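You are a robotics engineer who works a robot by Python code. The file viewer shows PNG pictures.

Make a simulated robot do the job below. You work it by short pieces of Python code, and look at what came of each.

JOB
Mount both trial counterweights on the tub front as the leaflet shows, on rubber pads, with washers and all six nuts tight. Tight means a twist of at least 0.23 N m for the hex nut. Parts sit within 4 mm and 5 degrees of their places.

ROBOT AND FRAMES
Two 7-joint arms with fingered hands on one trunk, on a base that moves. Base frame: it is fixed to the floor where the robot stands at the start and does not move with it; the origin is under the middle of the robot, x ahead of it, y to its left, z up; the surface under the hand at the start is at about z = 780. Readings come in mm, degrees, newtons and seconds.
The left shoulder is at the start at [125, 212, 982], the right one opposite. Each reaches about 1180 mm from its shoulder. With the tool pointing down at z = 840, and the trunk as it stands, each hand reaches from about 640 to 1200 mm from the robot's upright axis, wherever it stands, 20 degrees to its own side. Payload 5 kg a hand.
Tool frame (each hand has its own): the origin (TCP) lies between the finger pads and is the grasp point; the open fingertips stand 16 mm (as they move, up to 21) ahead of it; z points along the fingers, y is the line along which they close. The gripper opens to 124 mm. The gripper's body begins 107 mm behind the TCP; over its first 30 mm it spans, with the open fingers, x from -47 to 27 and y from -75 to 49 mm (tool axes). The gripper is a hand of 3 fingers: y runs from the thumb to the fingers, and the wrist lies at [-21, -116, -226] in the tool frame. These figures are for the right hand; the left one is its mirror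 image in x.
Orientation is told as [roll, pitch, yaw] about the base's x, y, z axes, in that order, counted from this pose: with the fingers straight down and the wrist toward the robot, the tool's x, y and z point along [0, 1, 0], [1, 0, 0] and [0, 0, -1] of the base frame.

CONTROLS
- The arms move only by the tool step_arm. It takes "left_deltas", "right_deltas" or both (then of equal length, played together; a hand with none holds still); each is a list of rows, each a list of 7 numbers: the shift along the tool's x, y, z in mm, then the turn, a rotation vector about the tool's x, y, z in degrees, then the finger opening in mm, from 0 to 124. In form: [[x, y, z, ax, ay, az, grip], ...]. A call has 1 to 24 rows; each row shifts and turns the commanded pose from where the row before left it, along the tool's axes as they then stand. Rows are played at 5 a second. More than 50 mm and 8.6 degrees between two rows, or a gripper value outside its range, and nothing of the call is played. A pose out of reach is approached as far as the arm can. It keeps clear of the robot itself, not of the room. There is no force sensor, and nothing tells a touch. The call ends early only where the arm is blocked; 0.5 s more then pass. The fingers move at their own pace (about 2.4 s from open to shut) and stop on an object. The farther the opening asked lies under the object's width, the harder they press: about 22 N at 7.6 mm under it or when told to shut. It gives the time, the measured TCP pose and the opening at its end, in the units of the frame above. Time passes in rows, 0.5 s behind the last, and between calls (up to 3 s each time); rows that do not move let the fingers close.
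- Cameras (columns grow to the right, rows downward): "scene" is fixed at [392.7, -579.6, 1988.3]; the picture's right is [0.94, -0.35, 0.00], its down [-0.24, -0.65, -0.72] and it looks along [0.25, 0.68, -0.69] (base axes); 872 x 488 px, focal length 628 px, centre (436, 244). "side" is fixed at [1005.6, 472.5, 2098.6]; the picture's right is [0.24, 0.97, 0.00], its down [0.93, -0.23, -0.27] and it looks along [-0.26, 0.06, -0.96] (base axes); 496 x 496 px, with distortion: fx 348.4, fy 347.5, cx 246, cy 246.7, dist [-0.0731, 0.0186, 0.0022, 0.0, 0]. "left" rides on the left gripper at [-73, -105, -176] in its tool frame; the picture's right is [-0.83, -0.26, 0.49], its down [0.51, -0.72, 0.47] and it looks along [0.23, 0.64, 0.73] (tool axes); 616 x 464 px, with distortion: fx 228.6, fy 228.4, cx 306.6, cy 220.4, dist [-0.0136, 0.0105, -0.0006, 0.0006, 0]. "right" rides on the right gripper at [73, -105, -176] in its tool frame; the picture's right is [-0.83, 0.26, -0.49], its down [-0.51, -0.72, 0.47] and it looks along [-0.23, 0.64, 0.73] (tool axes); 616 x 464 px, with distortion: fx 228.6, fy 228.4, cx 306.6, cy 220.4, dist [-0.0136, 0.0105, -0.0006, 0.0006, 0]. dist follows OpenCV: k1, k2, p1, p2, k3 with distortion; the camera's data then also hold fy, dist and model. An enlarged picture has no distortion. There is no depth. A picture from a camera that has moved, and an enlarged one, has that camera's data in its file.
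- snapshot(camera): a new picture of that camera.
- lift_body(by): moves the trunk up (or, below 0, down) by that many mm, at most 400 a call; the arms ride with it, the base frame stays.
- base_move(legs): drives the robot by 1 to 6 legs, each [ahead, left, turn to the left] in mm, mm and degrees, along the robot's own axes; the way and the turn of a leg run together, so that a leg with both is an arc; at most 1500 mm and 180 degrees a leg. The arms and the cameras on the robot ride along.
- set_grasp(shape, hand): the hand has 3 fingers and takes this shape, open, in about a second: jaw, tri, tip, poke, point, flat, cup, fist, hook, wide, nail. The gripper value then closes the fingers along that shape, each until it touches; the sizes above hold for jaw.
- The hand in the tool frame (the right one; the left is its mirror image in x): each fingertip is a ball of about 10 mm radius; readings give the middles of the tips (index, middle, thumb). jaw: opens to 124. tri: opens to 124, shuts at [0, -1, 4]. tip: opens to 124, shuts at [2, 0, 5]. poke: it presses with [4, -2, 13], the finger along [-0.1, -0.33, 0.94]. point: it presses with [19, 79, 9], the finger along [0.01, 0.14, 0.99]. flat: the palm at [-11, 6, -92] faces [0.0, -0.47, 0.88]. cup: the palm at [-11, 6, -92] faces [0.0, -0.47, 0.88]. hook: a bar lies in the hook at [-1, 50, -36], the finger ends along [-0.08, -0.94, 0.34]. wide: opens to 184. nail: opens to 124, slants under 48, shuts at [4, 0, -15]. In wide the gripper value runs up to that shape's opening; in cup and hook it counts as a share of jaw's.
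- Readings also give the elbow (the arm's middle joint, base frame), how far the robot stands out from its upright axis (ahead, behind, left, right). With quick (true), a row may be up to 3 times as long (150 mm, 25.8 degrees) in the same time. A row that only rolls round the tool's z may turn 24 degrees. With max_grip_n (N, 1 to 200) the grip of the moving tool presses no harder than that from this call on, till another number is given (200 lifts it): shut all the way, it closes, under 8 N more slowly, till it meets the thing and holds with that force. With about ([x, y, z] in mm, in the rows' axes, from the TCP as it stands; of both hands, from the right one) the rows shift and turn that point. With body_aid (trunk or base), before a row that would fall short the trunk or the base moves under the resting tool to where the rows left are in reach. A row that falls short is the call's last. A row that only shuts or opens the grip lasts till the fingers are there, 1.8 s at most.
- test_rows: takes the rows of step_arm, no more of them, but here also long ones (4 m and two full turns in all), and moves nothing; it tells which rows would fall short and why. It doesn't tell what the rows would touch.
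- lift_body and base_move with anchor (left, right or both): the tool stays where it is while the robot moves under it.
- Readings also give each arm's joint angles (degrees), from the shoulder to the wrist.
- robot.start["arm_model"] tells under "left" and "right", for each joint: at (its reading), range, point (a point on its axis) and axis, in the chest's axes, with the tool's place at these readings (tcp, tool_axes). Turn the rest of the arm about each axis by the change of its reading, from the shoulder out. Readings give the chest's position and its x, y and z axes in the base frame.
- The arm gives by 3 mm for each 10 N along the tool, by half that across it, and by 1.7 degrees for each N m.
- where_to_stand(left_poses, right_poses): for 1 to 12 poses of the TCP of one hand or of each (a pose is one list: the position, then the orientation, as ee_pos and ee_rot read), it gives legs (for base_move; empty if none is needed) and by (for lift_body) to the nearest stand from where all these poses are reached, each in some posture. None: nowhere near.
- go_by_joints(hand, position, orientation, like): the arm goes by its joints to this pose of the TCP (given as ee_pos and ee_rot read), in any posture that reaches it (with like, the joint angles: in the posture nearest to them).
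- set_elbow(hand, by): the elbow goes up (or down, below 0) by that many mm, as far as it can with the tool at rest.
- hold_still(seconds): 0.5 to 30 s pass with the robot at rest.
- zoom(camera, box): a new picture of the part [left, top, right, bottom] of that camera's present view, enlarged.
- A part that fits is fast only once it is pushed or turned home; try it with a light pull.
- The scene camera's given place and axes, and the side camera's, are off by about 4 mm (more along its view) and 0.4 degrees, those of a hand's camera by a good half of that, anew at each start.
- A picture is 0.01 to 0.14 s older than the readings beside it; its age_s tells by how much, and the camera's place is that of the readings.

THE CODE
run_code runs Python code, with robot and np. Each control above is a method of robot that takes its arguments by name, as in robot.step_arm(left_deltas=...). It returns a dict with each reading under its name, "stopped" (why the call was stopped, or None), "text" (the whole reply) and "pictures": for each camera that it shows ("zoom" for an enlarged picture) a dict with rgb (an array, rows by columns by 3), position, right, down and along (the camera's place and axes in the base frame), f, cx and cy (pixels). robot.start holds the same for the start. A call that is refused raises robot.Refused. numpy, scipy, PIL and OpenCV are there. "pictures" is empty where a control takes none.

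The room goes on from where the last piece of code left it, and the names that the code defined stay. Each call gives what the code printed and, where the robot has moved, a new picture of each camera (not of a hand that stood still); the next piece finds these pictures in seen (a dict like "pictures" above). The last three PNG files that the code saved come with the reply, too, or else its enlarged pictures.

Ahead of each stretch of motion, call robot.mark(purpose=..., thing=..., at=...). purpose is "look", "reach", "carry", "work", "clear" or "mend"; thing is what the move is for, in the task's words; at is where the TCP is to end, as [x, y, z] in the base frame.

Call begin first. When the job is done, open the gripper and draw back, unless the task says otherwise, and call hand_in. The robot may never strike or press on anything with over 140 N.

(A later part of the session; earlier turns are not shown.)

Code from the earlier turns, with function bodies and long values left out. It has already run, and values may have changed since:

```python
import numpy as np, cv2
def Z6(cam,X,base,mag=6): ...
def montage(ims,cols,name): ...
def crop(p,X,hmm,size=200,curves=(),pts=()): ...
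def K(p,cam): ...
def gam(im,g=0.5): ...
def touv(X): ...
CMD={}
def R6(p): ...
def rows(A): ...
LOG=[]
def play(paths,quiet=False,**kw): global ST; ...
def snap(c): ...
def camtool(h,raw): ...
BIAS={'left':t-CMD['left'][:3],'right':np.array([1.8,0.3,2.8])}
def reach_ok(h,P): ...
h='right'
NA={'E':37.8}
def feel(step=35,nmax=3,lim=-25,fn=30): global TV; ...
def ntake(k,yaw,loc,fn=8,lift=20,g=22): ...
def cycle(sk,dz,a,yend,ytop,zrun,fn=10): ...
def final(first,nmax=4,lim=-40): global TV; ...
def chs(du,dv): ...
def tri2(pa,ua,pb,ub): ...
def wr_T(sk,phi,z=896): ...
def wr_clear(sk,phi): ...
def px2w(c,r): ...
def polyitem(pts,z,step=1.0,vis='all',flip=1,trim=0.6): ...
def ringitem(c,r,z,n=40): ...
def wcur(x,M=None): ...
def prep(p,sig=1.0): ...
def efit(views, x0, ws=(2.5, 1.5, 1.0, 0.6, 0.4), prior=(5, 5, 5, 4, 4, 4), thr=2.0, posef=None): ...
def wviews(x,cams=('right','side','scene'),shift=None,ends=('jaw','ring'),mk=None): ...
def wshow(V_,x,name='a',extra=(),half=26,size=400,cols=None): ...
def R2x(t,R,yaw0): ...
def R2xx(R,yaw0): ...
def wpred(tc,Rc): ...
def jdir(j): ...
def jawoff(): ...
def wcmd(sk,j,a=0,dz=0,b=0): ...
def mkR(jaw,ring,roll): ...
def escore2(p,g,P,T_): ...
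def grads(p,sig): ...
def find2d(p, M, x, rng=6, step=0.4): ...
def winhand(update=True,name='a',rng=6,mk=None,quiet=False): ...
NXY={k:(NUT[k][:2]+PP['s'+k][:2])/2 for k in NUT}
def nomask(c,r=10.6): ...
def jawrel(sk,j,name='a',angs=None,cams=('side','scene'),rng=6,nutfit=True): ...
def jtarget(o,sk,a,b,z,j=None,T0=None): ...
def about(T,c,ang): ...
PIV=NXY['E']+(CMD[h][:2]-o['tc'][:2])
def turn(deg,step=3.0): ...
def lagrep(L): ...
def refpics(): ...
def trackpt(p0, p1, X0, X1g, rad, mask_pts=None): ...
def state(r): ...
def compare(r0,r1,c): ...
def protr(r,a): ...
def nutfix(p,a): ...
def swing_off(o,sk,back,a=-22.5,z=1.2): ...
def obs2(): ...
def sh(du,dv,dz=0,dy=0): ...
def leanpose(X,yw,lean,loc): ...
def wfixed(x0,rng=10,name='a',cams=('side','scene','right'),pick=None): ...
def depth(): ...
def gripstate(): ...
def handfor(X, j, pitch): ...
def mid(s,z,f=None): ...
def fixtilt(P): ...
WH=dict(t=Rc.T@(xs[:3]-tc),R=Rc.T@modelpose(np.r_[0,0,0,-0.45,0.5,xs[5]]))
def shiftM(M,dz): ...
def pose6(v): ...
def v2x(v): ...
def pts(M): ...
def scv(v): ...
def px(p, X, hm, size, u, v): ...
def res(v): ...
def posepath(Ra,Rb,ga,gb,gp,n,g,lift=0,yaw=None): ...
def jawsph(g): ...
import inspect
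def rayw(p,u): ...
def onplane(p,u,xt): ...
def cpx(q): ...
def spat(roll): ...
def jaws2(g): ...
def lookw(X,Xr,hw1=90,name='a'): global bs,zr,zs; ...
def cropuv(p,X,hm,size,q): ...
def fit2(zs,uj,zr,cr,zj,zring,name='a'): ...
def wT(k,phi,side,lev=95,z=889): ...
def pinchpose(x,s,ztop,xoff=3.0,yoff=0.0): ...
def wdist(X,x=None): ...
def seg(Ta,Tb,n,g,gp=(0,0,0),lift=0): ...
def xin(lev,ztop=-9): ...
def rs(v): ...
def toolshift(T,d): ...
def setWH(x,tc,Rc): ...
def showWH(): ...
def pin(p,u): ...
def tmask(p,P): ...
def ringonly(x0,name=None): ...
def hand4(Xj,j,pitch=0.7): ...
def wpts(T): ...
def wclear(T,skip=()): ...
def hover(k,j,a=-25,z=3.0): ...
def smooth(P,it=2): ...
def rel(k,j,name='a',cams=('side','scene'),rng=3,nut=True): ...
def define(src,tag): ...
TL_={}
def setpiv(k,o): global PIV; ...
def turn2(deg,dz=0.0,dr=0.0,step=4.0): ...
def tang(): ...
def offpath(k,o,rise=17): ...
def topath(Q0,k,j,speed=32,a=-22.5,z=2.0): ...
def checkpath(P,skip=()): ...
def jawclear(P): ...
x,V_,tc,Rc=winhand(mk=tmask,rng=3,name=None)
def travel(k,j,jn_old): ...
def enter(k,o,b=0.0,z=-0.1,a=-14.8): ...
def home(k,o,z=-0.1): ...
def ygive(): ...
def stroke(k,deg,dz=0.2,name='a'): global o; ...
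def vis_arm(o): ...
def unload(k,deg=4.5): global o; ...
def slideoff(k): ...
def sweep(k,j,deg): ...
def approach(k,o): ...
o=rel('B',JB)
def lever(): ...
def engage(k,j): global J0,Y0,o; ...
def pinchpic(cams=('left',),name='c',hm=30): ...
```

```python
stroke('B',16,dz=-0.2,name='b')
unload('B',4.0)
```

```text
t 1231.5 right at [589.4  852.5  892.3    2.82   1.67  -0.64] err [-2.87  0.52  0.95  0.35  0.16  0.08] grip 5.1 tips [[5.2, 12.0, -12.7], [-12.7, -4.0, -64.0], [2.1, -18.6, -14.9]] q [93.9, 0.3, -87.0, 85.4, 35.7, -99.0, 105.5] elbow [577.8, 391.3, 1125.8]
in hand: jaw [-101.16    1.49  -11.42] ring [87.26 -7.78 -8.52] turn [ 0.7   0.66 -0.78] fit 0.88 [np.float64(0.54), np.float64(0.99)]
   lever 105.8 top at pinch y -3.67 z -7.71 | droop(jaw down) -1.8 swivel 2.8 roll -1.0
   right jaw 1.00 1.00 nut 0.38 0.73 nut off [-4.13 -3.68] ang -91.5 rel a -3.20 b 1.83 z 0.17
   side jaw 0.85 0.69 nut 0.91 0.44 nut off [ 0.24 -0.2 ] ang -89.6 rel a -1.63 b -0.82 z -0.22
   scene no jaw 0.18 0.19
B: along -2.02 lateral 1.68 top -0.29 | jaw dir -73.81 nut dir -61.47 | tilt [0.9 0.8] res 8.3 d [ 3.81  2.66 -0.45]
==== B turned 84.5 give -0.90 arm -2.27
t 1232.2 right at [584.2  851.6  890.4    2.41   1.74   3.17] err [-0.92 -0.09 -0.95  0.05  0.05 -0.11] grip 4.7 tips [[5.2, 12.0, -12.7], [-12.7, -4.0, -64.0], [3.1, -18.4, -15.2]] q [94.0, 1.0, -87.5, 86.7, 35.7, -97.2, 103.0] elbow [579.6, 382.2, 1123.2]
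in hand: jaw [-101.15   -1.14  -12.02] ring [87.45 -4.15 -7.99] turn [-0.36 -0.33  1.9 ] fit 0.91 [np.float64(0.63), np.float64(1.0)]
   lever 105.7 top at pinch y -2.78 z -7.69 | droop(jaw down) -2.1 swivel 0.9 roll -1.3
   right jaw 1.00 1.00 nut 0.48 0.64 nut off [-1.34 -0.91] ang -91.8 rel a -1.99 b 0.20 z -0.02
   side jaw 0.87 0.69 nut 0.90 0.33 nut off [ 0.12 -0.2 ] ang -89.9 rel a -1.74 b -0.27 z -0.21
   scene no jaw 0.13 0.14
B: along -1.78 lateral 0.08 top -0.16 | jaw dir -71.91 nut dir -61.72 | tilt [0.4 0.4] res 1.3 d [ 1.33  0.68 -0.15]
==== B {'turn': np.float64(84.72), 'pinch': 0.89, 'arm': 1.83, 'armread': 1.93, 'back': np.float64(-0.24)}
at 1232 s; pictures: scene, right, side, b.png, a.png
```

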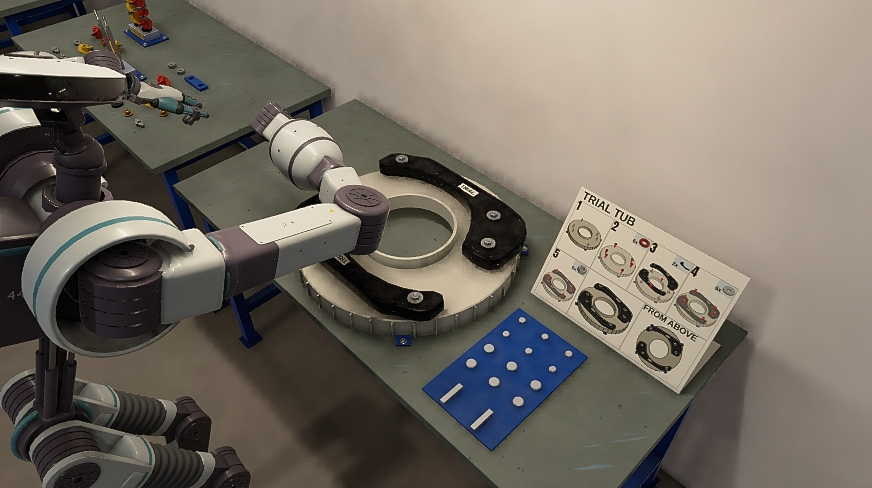

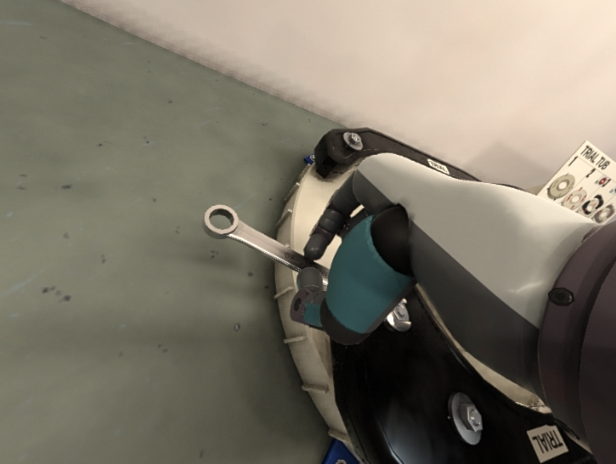

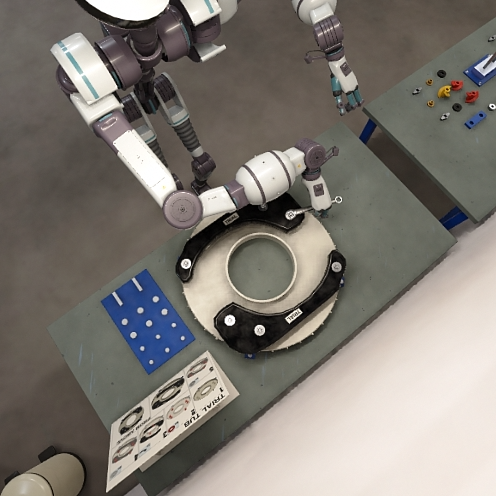

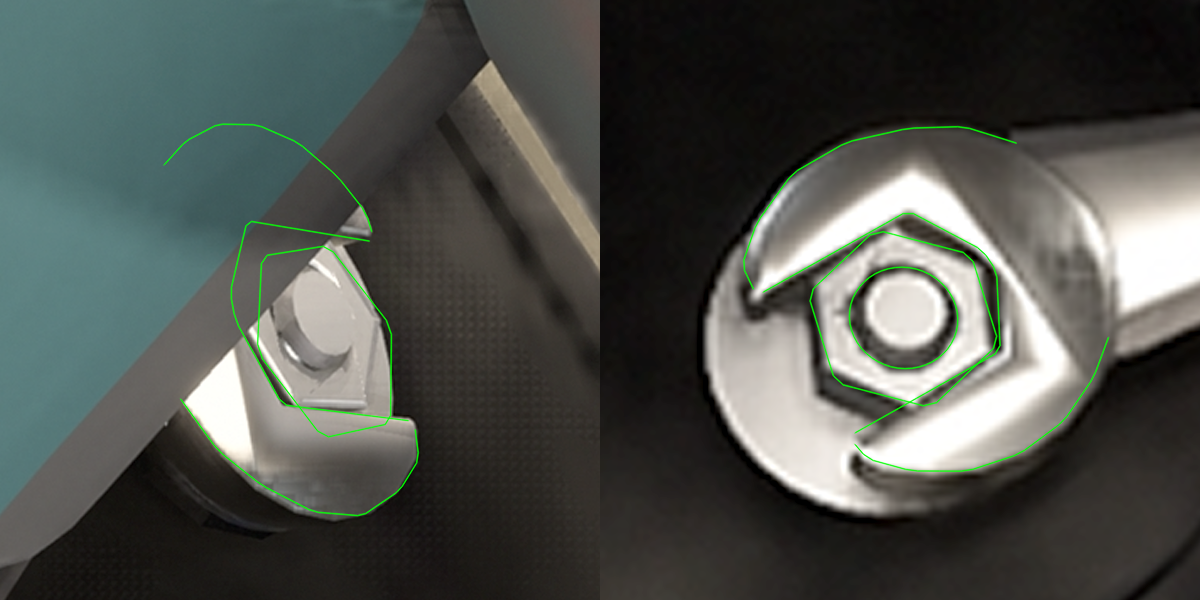

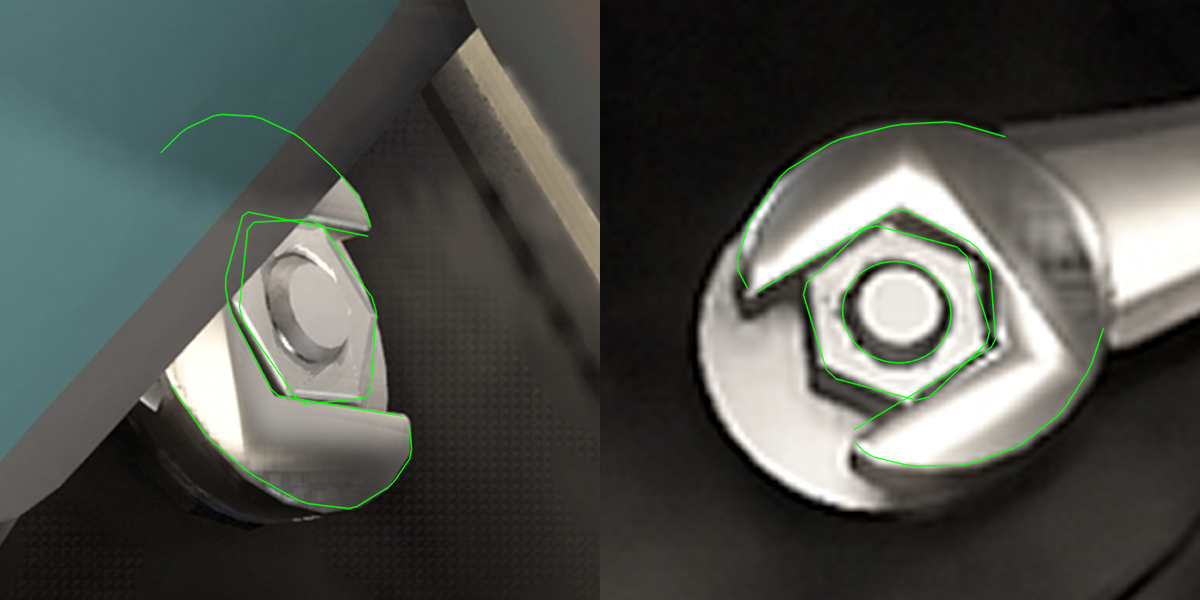

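```python
src=inspect.getsource(rel).replace("sc,Xh,ah=hexfind(q,Xn.copy(),(j-30)+np.arange(-6,6.1,2),rng=4.0) if c==h else","on=np.linalg.norm((x[:3]-Xn)[:2])<8\n        sc,Xh,ah=(hexfind(q,np.r_[(x[:3]+2.0*jdir(x[5]))[:2],x[2]],(x[5]-30)+np.arange(-1,2.1,1),rng=2.0) if on else hexfind(q,Xn.copy(),(j-30)+np.arange(-4,4.1,2),rng=4.0)) if c==h else")
src=src.replace("        # rays to jaw","        if c==h and on: xn[:3]=q['position']+(xn[:3]-q['position'])*(899.3-q['position'][2])/(xn[2]-q['position'][2])\n        # rays to jaw")
define(src,'rel5'); o=rel('B',o['j']); NA['B']=(o['jn']-30)%60; TL_['B']['turn']=23-o['jn']; print(TL_['B'])
```

```text
in hand: jaw [-101.14   -1.08  -12.03] ring [87.46 -4.07 -7.86] turn [-0.15 -0.04  0.  ] fit 0.89 [np.float64(0.62), np.float64(0.99)]
   lever 105.7 top at pinch y -2.71 z -7.62 | droop(jaw down) -2.2 swivel 0.9 roll -1.4
   right jaw 1.00 1.00 nut 0.48 0.75 nut off [-1.68 -0.65] ang -100.3 rel a -1.63 b 0.14 z -0.01
   side jaw 0.87 0.67 nut 0.93 0.48 nut off [-0.   -0.27] ang -101.5 rel a -1.72 b -0.48 z -0.29
   scene no jaw 0.13 0.15
B: along -1.71 lateral 0.02 top 0.12 | jaw dir -71.92 nut dir -70.30 | tilt [0.3 0.2] res 1.3 d [1.5  0.67 0.13]
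{'turn': np.float64(93.3016990854226), 'pinch': 0.8892514047113491, 'arm': 1.8282387603990307, 'armread': 1.930658890790143, 'back': np.float64(-0.24219734207690635)}
at 1232 s; pictures: a.png
```

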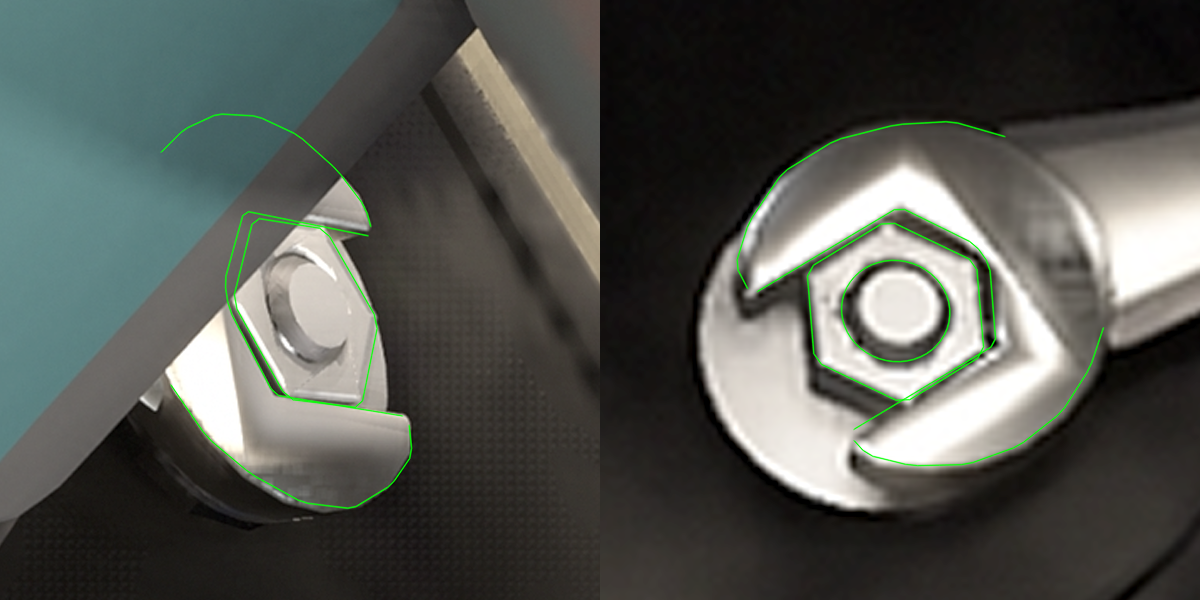

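```python
o['jn']=-71.0
slideoff('B')
JA_=NA['A']+30
P=travel('A',JA_,o['jn'])
print([ (np.round(touv(q[:3]+R6(q[:6])@[-2,-2,-8])[:2]).tolist()) for q in P[::3]])
```

```text
t 1233.5 right at [577.3  869.6  890.4    2.3    1.83   3.16] err [-1.31 -1.   -1.45 -0.06  0.15 -0.11] grip 4.8 tips [[5.2, 12.0, -12.7], [-12.7, -4.0, -64.0], [3.1, -18.4, -15.2]] q [94.6, -1.4, -88.0, 84.1, 36.2, -96.8, 103.1] elbow [572.1, 401.4, 1128.2]
in hand: jaw [-100.92   -0.7   -13.45] ring [87.59 -4.57 -6.95] turn [-1.66 -0.68 -0.31] fit 0.86 [np.float64(0.63), np.float64(0.98)]
   lever 105.6 top at pinch y -2.75 z -7.74 | droop(jaw down) -2.9 swivel 1.1 roll -3.1
jaw from nut [-10.   20.1   0.5] 22.5
fingers (27.6, 'near') wrench (7.5, 'near')
(3.7, 'A') [(8.4, 'A'), (6.0, 'A'), (3.7, 'A')] 29
[[879.0, 560.0], [874.0, 559.0], [851.0, 537.0], [818.0, 506.0], [780.0, 470.0], [739.0, 433.0], [699.0, 399.0], [665.0, 369.0], [640.0, 349.0], [639.0, 346.0]]
at 1233 s; pictures: scene, right, side, 4286_zoom.png, 4287_zoom.png
```

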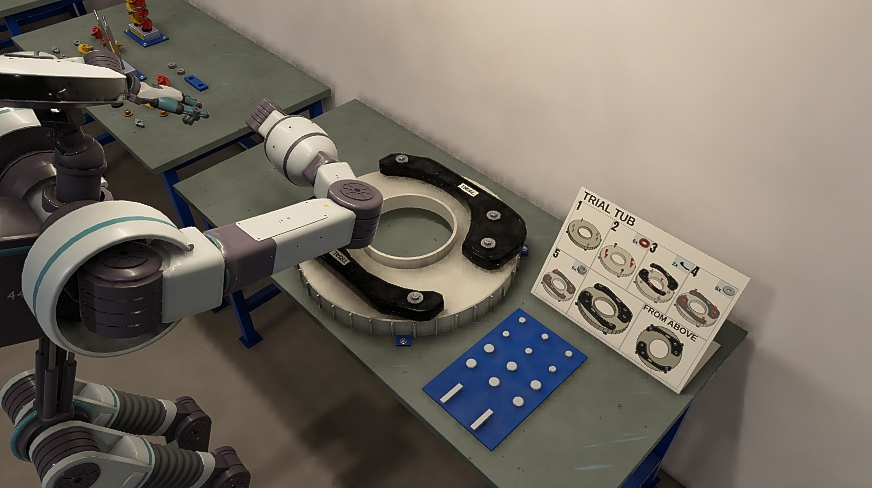

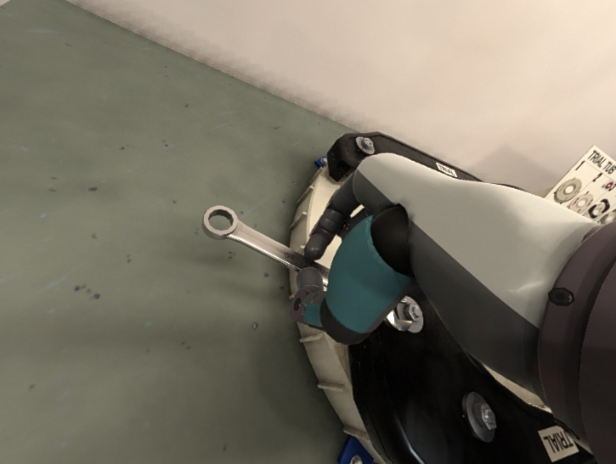

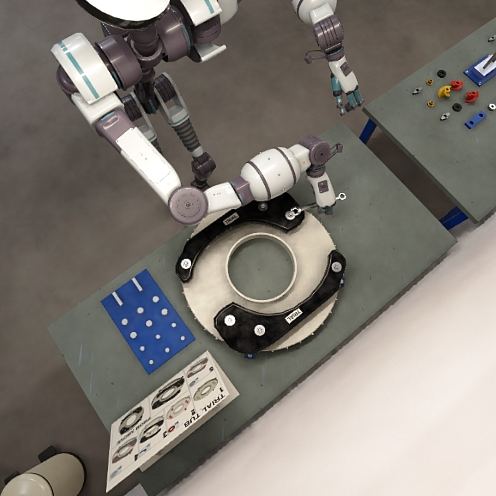

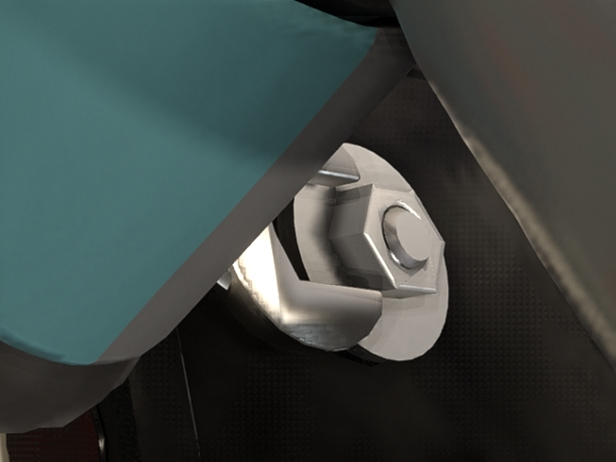

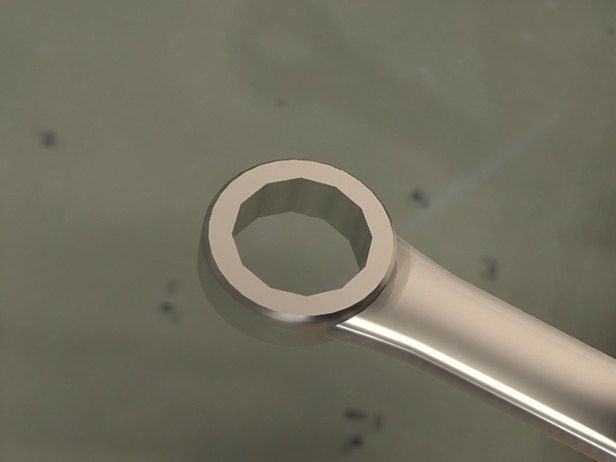

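```python
def resample(P,n):
    t=np.linspace(0,len(P)-1,n); return np.array([np.interp(t,np.arange(len(P)),P[:,i]) for i in range(7)]).T
if len(P)>25: P=np.vstack([P[:3],resample(P[3:-3],19),P[-3:]])
print(np.abs(np.array(rows(P))[:,3:6]).max(),min(jawclear(P)[1:]))
robot.mark(purpose='carry',thing='wrench to hex nut',at=[float(v) for v in P[-1,:3].round(0)])
play({h:P})
o=rel('A',JA_,rng=5)
```

```text
8.600098506671339 (3.7, 'A')
t 1238.8 right at [442.6  575.8  893.4   -4.81   0.9  128.5 ] err [-0.07 -1.83 -0.15 -0.18  0.08 -0.04] grip 5.5 tips [[6.3, 10.9, -14.2], [-12.7, -3.1, -70.3], [3.1, -18.4, -15.2]] q [103.3, 37.3, -99.5, 121.0, 93.1, -51.2, -26.8] elbow [636.2, 95.4, 1204.0]
in hand: jaw [-100.09   -2.2   -15.9 ] ring [88.29 -3.53 -5.61] turn [-2.93 -1.11  0.64] fit 0.81 [np.float64(0.67), np.float64(0.8)]
   lever 104.9 top at pinch y -2.72 z -8.13 | droop(jaw down) -4.0 swivel 0.3 roll -6.0
   right jaw 1.00 1.00 nut 0.84 0.98 nut off [-0.37  0.29] ang 24.3 rel a -23.99 b -1.52 z 5.39
   side jaw 0.91 0.79 nut 0.83 0.44 nut off [-0.09 -0.23] ang 25.3 rel a -22.98 b -1.74 z 5.20
   scene jaw 0.97 0.74 nut 0.50 0.56 nut off [-0.11 -0.51] ang 22.7 rel a -23.28 b -1.54 z 4.83
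A: along -23.08 lateral -1.17 top 4.51 | jaw dir 53.28 nut dir 54.31 | tilt [2.3 1.7] res 0.6 d [ 0.76  0.56 -0.88]
at 1239 s; pictures: scene, right, side, a.png
```

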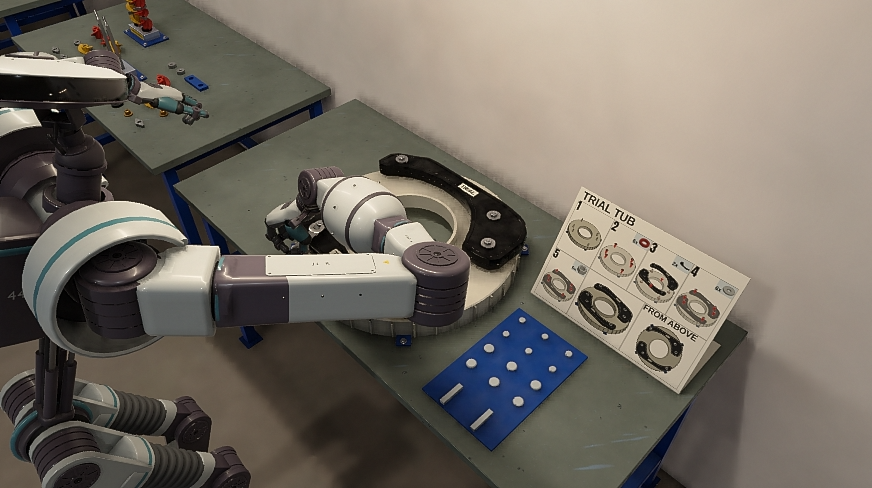

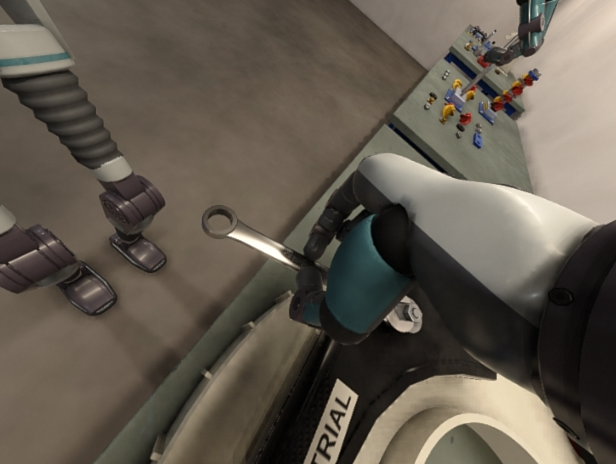

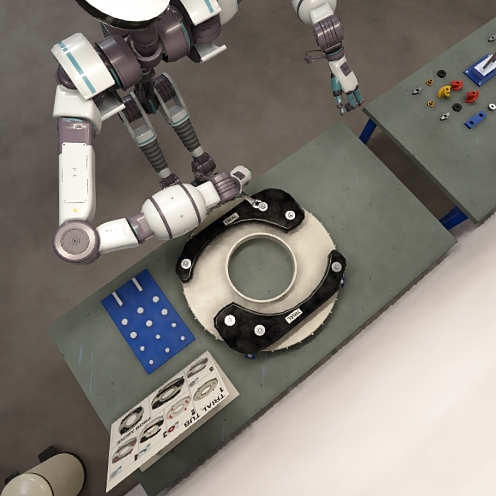

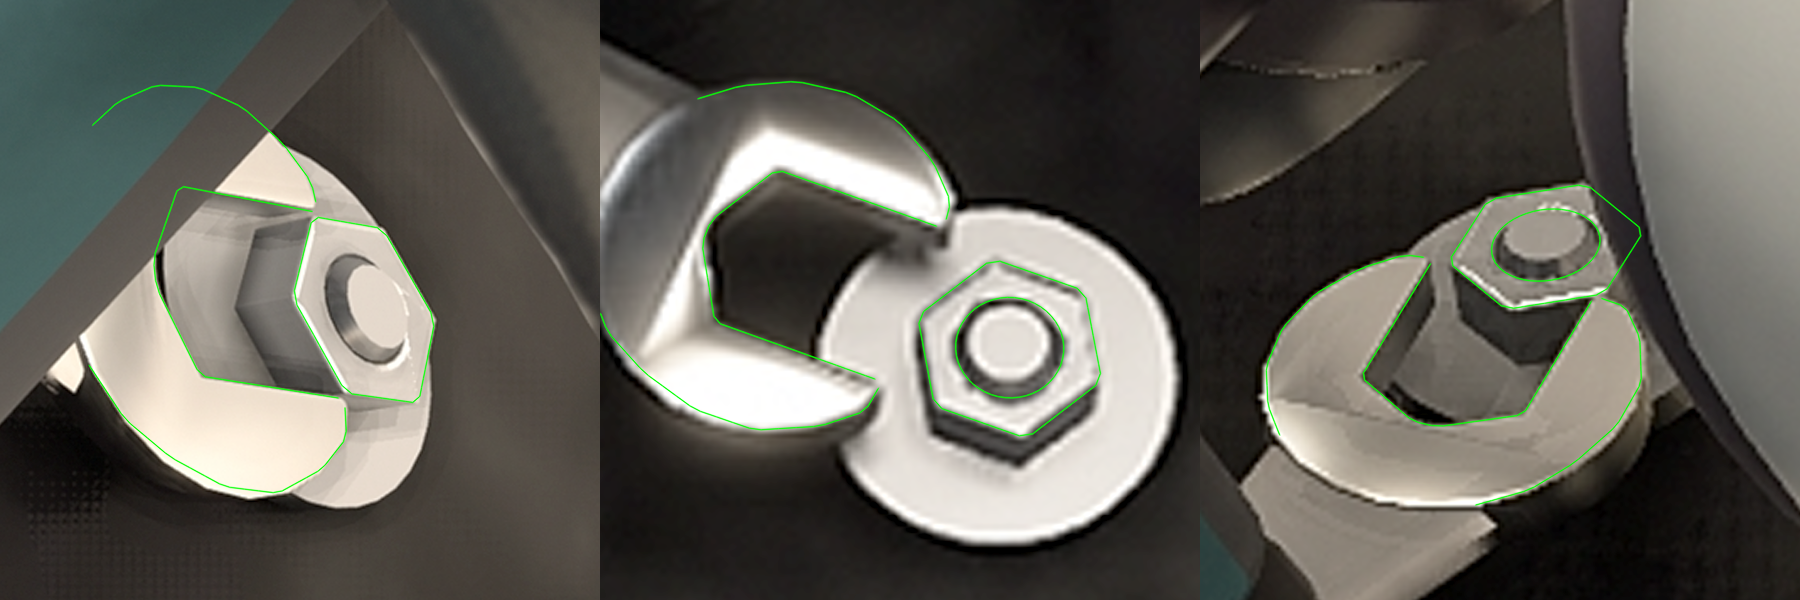

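```python
pinchpic(('scene','right'),'a'); pinchpic(('left',),'b')
tc,Rc=camtool(h,snap(h)); ringonly(wpred(tc,Rc),'c')
x,V_,tc,Rc=winhand(mk=tmask,rng=3,name=None); showWH()
```

```text
Traceback (most recent call last):
  File "code426", line 1, in <module>
    pinchpic(('scene','right'),'a'); pinchpic(('left',),'b')
                                     ~~~~~~~~^^^^^^^^^^^^^^^
  File "code421", line 7, in pinchpic
    montage(ims,len(ims),name)
    ~~~~~~~^^^^^^^^^^^^^^^^^^^
  File "code6", line 37, in montage
    h=max(i.shape[0] for i in ims); w=max(i.shape[1] for i in ims)
ValueError: max() iterable argument is empty
at 1239 s; pictures: a.png
```

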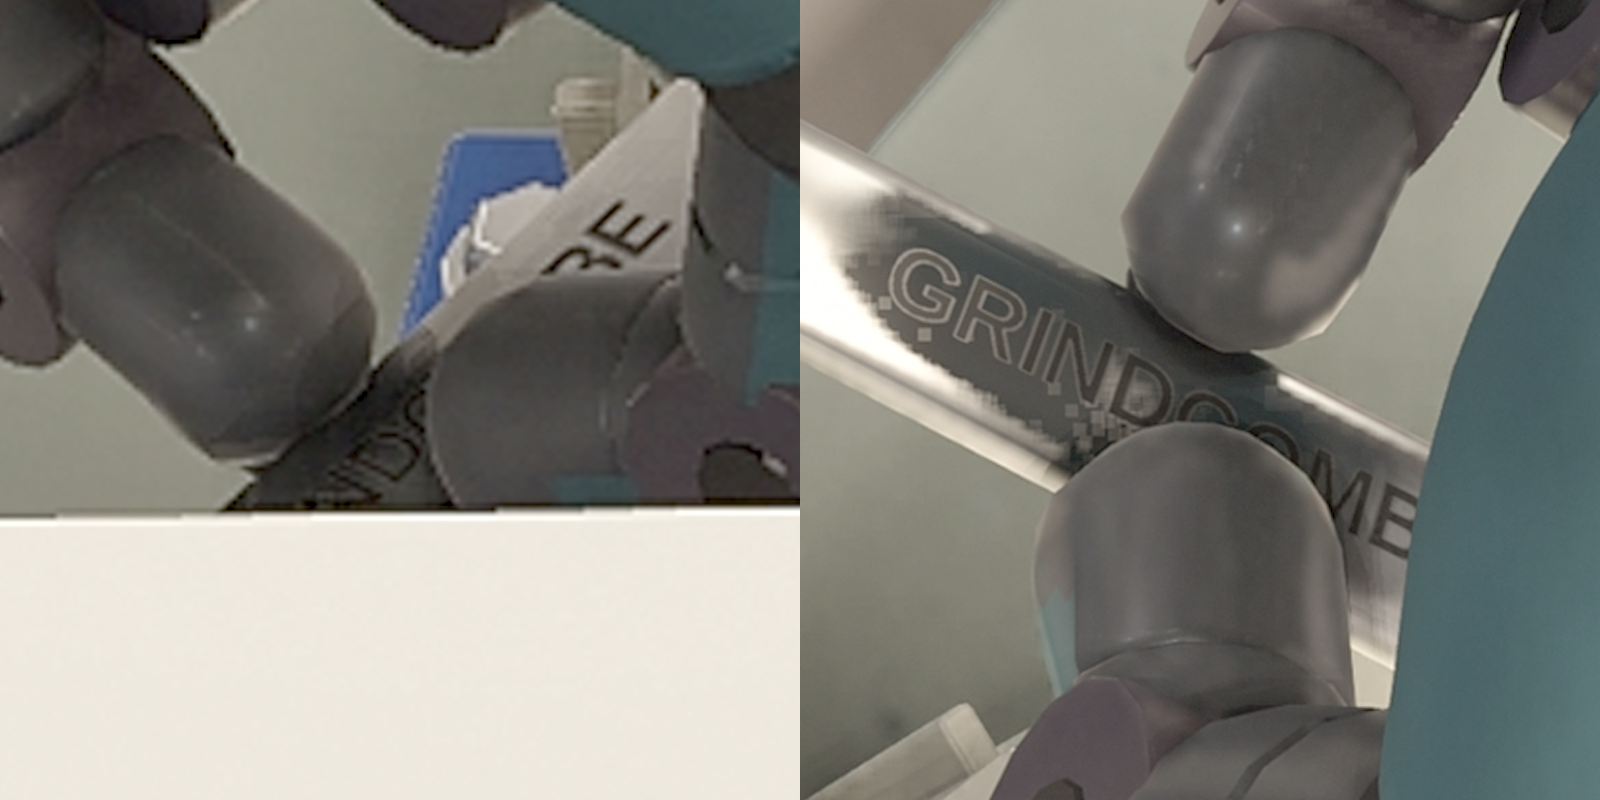

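```python
tc,Rc=camtool(h,snap(h))
for i in range(2): ringonly(wpred(tc,Rc),'c')
x,V_,tc,Rc=winhand(mk=tmask,rng=3,name='a'); showWH()
print(type(LOG),len(LOG)); print(LOG[-1] if len(LOG) else None)
```

```text
ring in tool [88.45 -3.25 -4.95] roll -6.15 pitch corr -0.19 radii [12.92  9.58] rms 0.05
ring in tool [88.45 -3.23 -4.91] roll -6.26 pitch corr -0.14 radii [12.92  9.58] rms 0.05
in hand: jaw [-100.08   -2.22  -15.92] ring [88.3  -3.47 -5.53] turn [-0.11 -0.03  0.02] fit 0.79 [np.float64(0.71), np.float64(0.82)]
   lever 104.8 top at pinch y -2.69 z -8.09 | droop(jaw down) -4.1 swivel 0.3 roll -6.1
<class 'list'> 346
('right', array([442.67, 577.63, 893.55,  -4.63,   0.82, 128.54,   0.  ]), array([442.6 , 575.8 , 893.4 ,  -4.81,   0.9 , 128.5 ]), {'stopped': None, 'text': "t: 1238.8\nleft_ee_pos: [237.7, 1016.5, 1019.9]\nleft_ee_rot: [0.0, -0.1, 34.8]\nleft_grip_width: 39.6\nleft_shape: hook\nleft_fingertips: [[-11.8, 42.5, -20.0], [15.2, 46.2, -11.0], [-62.0, 59.7, -50.7]]\nleft_joint angles: [119.3, 114.0, -99.3, 136.1, 62.0, -59.1, 41.2]\nleft_elbow: [-312.2, 931.2, 1258.7]\nright_ee_pos: [442.6, 575.8, 893.4]\nright_ee_rot: [3.7, 3.2, 128.6]\nright_grip_width: 5.5\nright_shape: nail\nright_fingertips: [[6.3, 10.9, -14.2], [-12.7, -3.1, -70.3], [3.1, -18.4, -15.2]]\nright_joint angles: [103.3, 37.3, -99.5, 121.0, 93.1, -51.2, -26.8]\nright_elbow: [636.2, 95.4, 1204.0]\nright joints allow a turn about the tool's z of: [160.0, -170.0]\ntrunk travel left (down, up): [-471.0, 93.0]\nrobot x, y, heading: [36.2, 356.7, 22.8]\nstands out: [610.0, 260.0, 742.0, 554.0]\nchest position: [75.4, 372.8, 1289.0]\nchest axes: [[0.8462, 0.3535, -0.3988], [-0.3855, 0.9227, -0.0001], [0.3679, 0.1538, 0.9171]]", 't': 1238.8, 'left_ee_pos': [237.7, 1016.5, 1019.9], 'left_ee_rot':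 [0.0, -0.1, 34.8], 'left_grip_width': 39.6, 'left_shape': 'hook', 'left_fingertips': [[-11.8, 42.5, -20.0], [15.2, 46.2, -11.0], [-62.0, 59.7, -50.7]], 'left_joint angles': [119.3, 114.0, -99.3, 136.1, 62.0, -59.1, 41.2], 'left_elbow': [-312.2, 931.2, 1258.7], 'right_ee_pos': [442.6, 575.8, 893.4], 'right_ee_rot': [3.7, 3.2, 128.6], 'right_grip_width': 5.5, 'right_shape': 'nail', 'right_fingertips': [[6.3, 10.9, -14.2], [-12.7, -3.1, -70.3], [3.1, -18.4, -15.2]], 'right_joint angles': [103.3, 37.3, -99.5, 121.0, 93.1, -51.2, -26.8], 'right_elbow': [636.2, 95.4, 1204.0], "right joints allow a turn about the tool's z of": [160.0, -170.0], 'trunk travel left (down, up)': [-471.0, 93.0], 'robot x, y, heading': [36.2, 356.7, 22.8], 'stands out': [610.0, 260.0, 742.0, 554.0], 'chest position': [75.4, 372.8, 1289.0], 'chest axes': [[0.8462, 0.3535, -0.3988], [-0.3855, 0.9227, -0.0001], [0.3679, 0.1538, 0.9171]]})
at 1239 s; pictures: c.png, a.png
```

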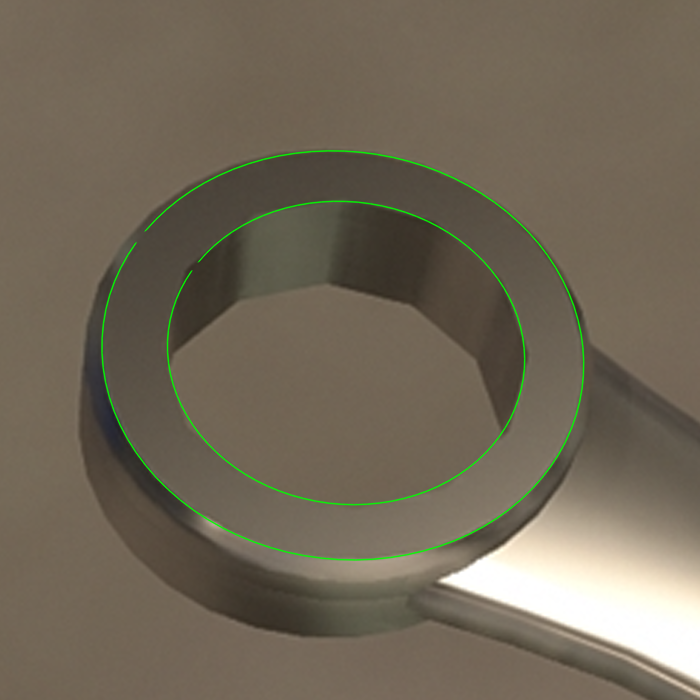

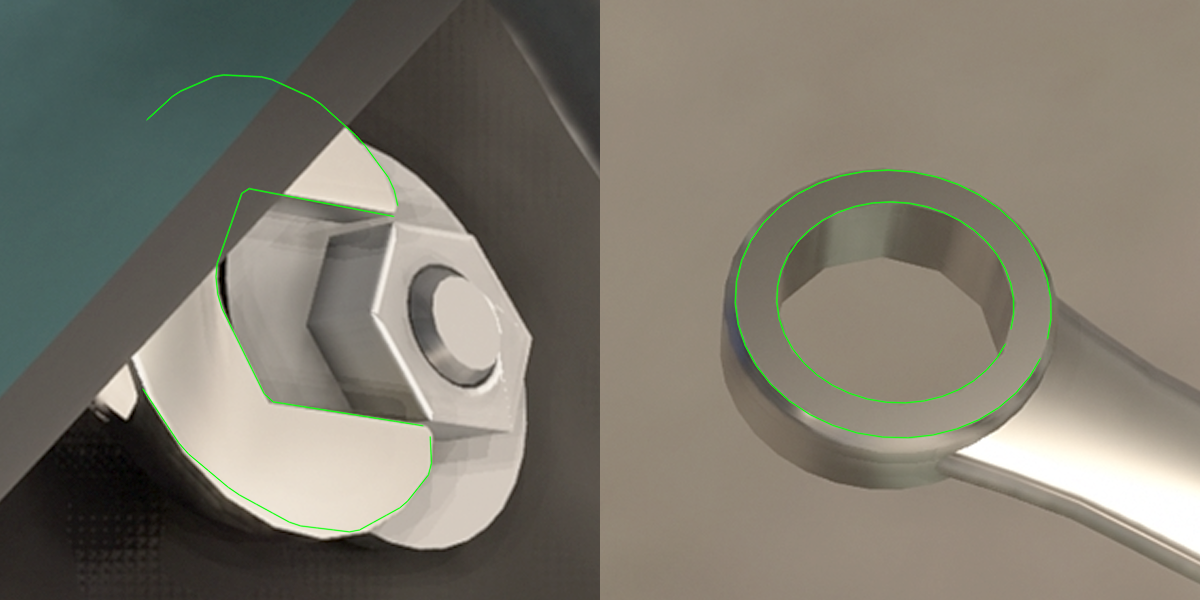

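```python
def jlevel(o,k,a,b,z,pitch=0.7):
    R=R6(CMD[h][:6]); Rw=R@WH['R']; Xp=CMD[h][:3]+BIAS[h]+R@WH['t']; err=o['X']-Xp
    jp=R2x(Xp,Rw,o['j'])[5]; T=hand4(np.r_[NXY[k],899.3+z]+a*jdir(o['jn'])+b*jdir(o['jn']+90)-err,o['jn']-(o['j']-jp),pitch)
    T[5]+=360*round((CMD[h][5]-T[5])/360); return T
def approach(k,o):
    robot.mark(purpose='work',thing='hex nut',at=[float(v) for v in jtarget(o,k,-2,0,0)[:3].round(0)])
    T1=jlevel(o,k,-19.5,0,0.3); print(CMD[h].round(1),T1.round(1)); play({h:seg(CMD[h],T1,3,0,gp=WH['t'])})
o=rel('A',JA_,name=None)
approach('A',o); o=rel('A',JA_)
```

```text
in hand: jaw [-100.07   -2.23  -15.95] ring [88.3  -3.44 -5.49] turn [-0.12 -0.02  0.  ] fit 0.80 [np.float64(0.71), np.float64(0.82)]
   lever 104.8 top at pinch y -2.68 z -8.08 | droop(jaw down) -4.1 swivel 0.3 roll -6.2
   right jaw 1.00 1.00 nut 0.83 0.98 nut off [-0.36  0.25] ang 24.2 rel a -23.98 b -1.51 z 5.44
   side jaw 0.92 0.78 nut 0.83 0.52 nut off [-0.11 -0.23] ang 25.6 rel a -22.95 b -1.78 z 5.24
   scene jaw 0.97 0.76 nut 0.49 0.59 nut off [-0.11 -0.53] ang 22.5 rel a -23.30 b -1.57 z 4.88
A: along -23.05 lateral -1.22 top 4.53 | jaw dir 53.25 nut dir 54.17 | tilt [2.5 1.8] res 0.6 d [ 0.77  0.61 -0.91]
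[442.7 577.6 893.6  -4.6   0.8 128.5   0. ] [444.9 579.4 891.4  -7.8  -0.3 129.4]
t 1239.7 right at [444.4  578.   891.5   -7.97  -0.29 129.83] err [-0.52 -1.44  0.09 -0.15 -0.    0.42] grip 5.5 tips [[6.3, 10.9, -14.2], [-12.7, -3.1, -70.3], [3.1, -18.4, -15.2]] q [104.2, 35.1, -100.1, 119.5, 93.4, -54.0, -26.3] elbow [645.3, 113.2, 1206.3]
in hand: jaw [-100.08   -2.27  -15.98] ring [88.3  -3.53 -5.66] turn [ 0.19  0.04 -0.  ] fit 0.74 [np.float64(0.68), np.float64(0.75)]
   lever 104.8 top at pinch y -2.75 z -8.19 | droop(jaw down) -4.0 swivel 0.3 roll -6.0
   right jaw 1.00 1.00 nut 0.86 0.98 nut off [ 0.38 -1.03] ang 24.4 rel a -20.01 b 0.91 z -1.03
   side jaw 0.87 0.73 nut 0.84 0.52 nut off [-0.15 -0.31] ang 26.2 rel a -21.03 b 0.70 z -0.54
   scene jaw 0.97 0.76 nut 0.67 0.78 nut off [-0.03 -0.53] ang 24.1 rel a -20.27 b 0.89 z -0.85
A: along -20.91 lateral 0.83 top -0.13 | jaw dir 54.35 nut dir 54.46 | tilt [-0.8  0.6] res 0.6 d [-0.69  0.13  0.9 ]
at 1240 s; pictures: scene, right, side, a.png
```

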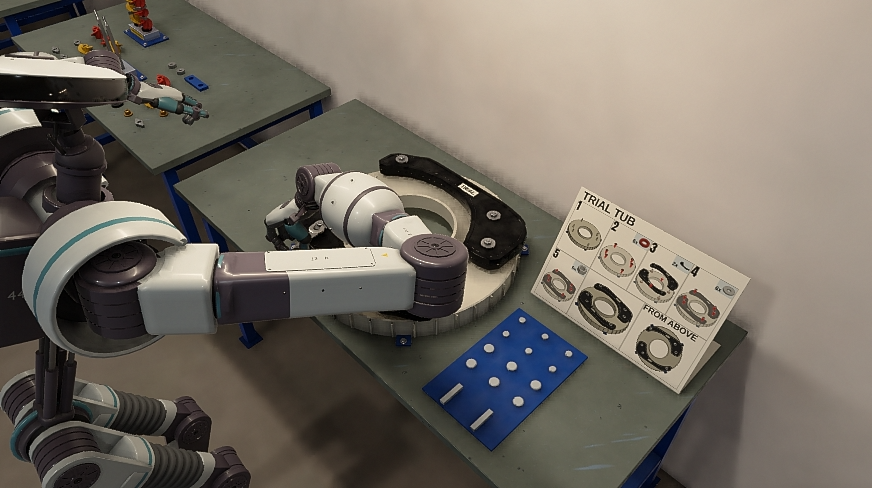

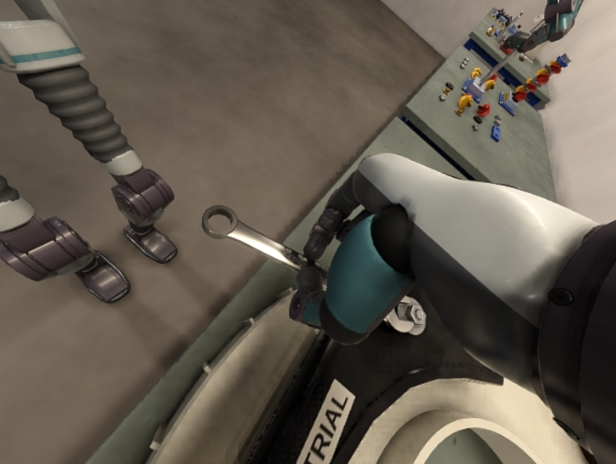

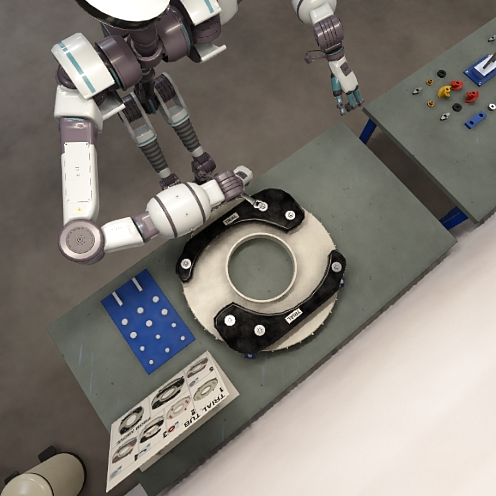

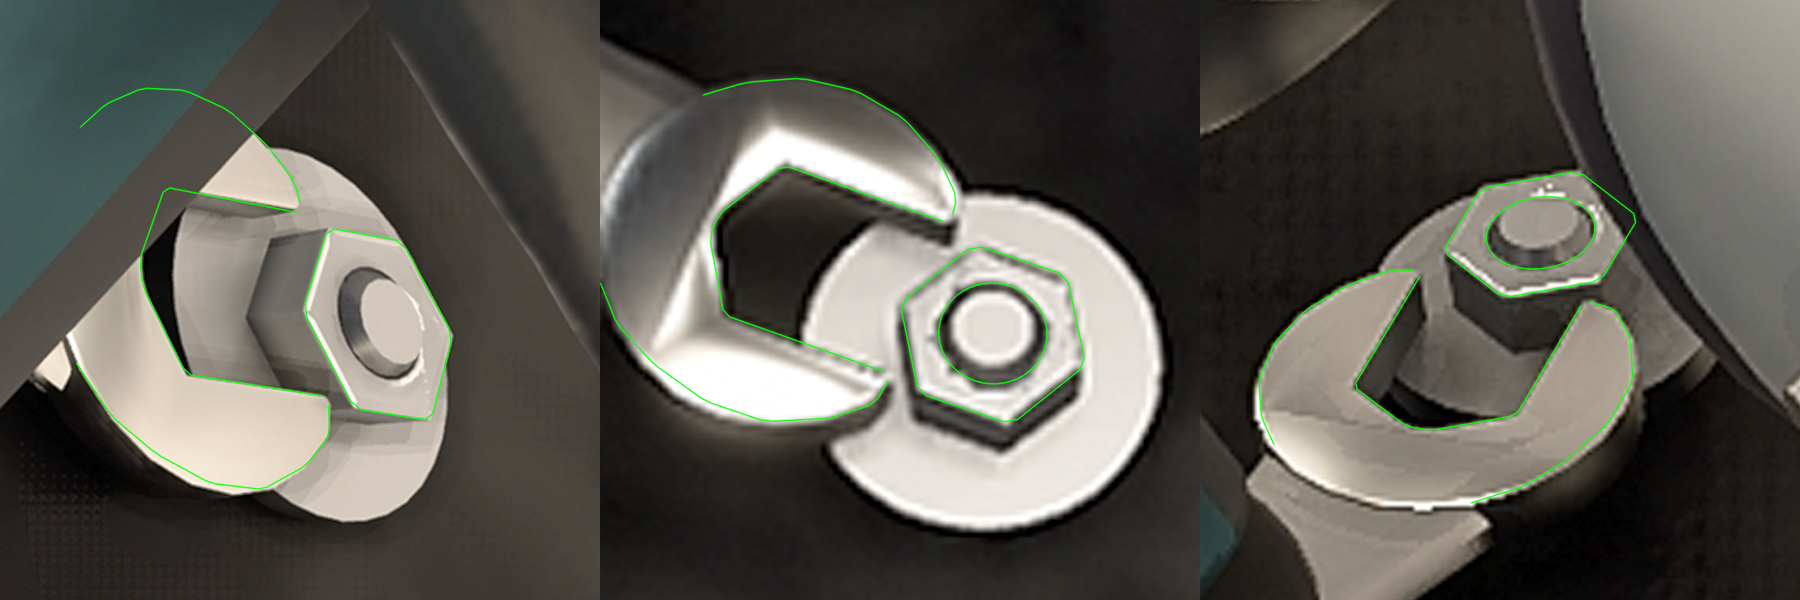

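```python
print(wclear(jtarget(o,'A',-2,0,0)),[wclear(about(jtarget(o,'A',-2,0,0),NXY['A'],-d))[0] for d in (60,90,110,120)])
engage('A',JA_)
```

```text
((28.8, 'near'), (6.5, 'near')) [(24.2, 'near'), (9.8, 'near'), (7.7, 'near'), (7.7, 'near')]
t 1240.9 right at [447.3  582.2  891.4   -7.96  -0.14 129.73] err [-2.05 -1.53 -0.14 -0.13  0.15  0.21] grip 5.5 tips [[6.3, 10.9, -14.2], [-12.7, -3.1, -70.3], [4.1, -17.3, -14.9]] q [104.1, 34.8, -99.8, 118.7, 93.9, -54.3, -26.8] elbow [647.2, 117.2, 1205.0]
in hand: jaw [-100.05   -2.61  -16.01] ring [88.33 -3.32 -5.65] turn [ 0.08 -0.01  0.17] fit 0.76 [np.float64(0.71), np.float64(0.76)]
   lever 104.8 top at pinch y -2.79 z -8.20 | droop(jaw down) -4.1 swivel 0.1 roll -5.9
   right jaw 1.00 1.00 nut 0.84 0.96 nut off [ 1.15 -2.23] ang 23.7 rel a -14.02 b -0.12 z -1.16
   side jaw 0.83 0.71 nut 0.77 0.54 nut off [-0.01 -0.14] ang 21.9 rel a -14.96 b -0.41 z -0.28
   scene jaw 0.92 0.78 nut 0.73 0.70 nut off [-0.04 -0.44] ang 24.6 rel a -14.43 b -0.16 z -0.78
A: along -14.92 lateral -0.44 top -0.24 | jaw dir 54.18 nut dir 53.68 | tilt [-0.8  0.6] res 1.0 d [-1.47  1.35  0.92]
t 1242.3 right at [455.2  593.4  891.1   -7.89  -0.21 129.73] err [-1.51 -0.58 -0.58 -0.07  0.08  0.21] grip 5.4 tips [[6.3, 10.9, -14.2], [-12.7, -3.1, -70.3], [3.1, -17.7, -15.0]] q [104.0, 33.7, -99.3, 117.0, 94.6, -54.7, -27.6] elbow [645.9, 124.3, 1203.5]
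in hand: jaw [-100.23   -3.49  -17.  ] ring [88.06 -2.51 -5.17] turn [ 0.9  -0.45  0.57] fit 0.70 [np.float64(0.79), np.float64(0.75)]
   lever 105.1 top at pinch y -2.76 z -8.35 | droop(jaw down) -4.5 swivel -0.4 roll -5.0
   right jaw 1.00 1.00 nut 0.72 0.96 nut off [ 0.04 -1.48] ang 24.2 rel a -2.22 b -0.09 z 0.42
   side jaw 0.75 0.62 nut 0.85 0.50 nut off [-0.03 -0.12] ang 22.6 rel a -2.16 b -0.22 z 0.71
   scene jaw 0.85 0.61 nut 0.54 0.65 nut off [-0.05 -0.57] ang 25.1 rel a -2.29 b -0.46 z 0.23
A: along -2.16 lateral -0.12 top 0.27 | jaw dir 53.79 nut dir 54.18 | tilt [-1.2 -0.5] res 1.2 d [ 0.04  1.5  -0.14]
pivot offset [ 1.19 -0.14]
at 1242 s; pictures: scene, right, side, b.png, a.png
```

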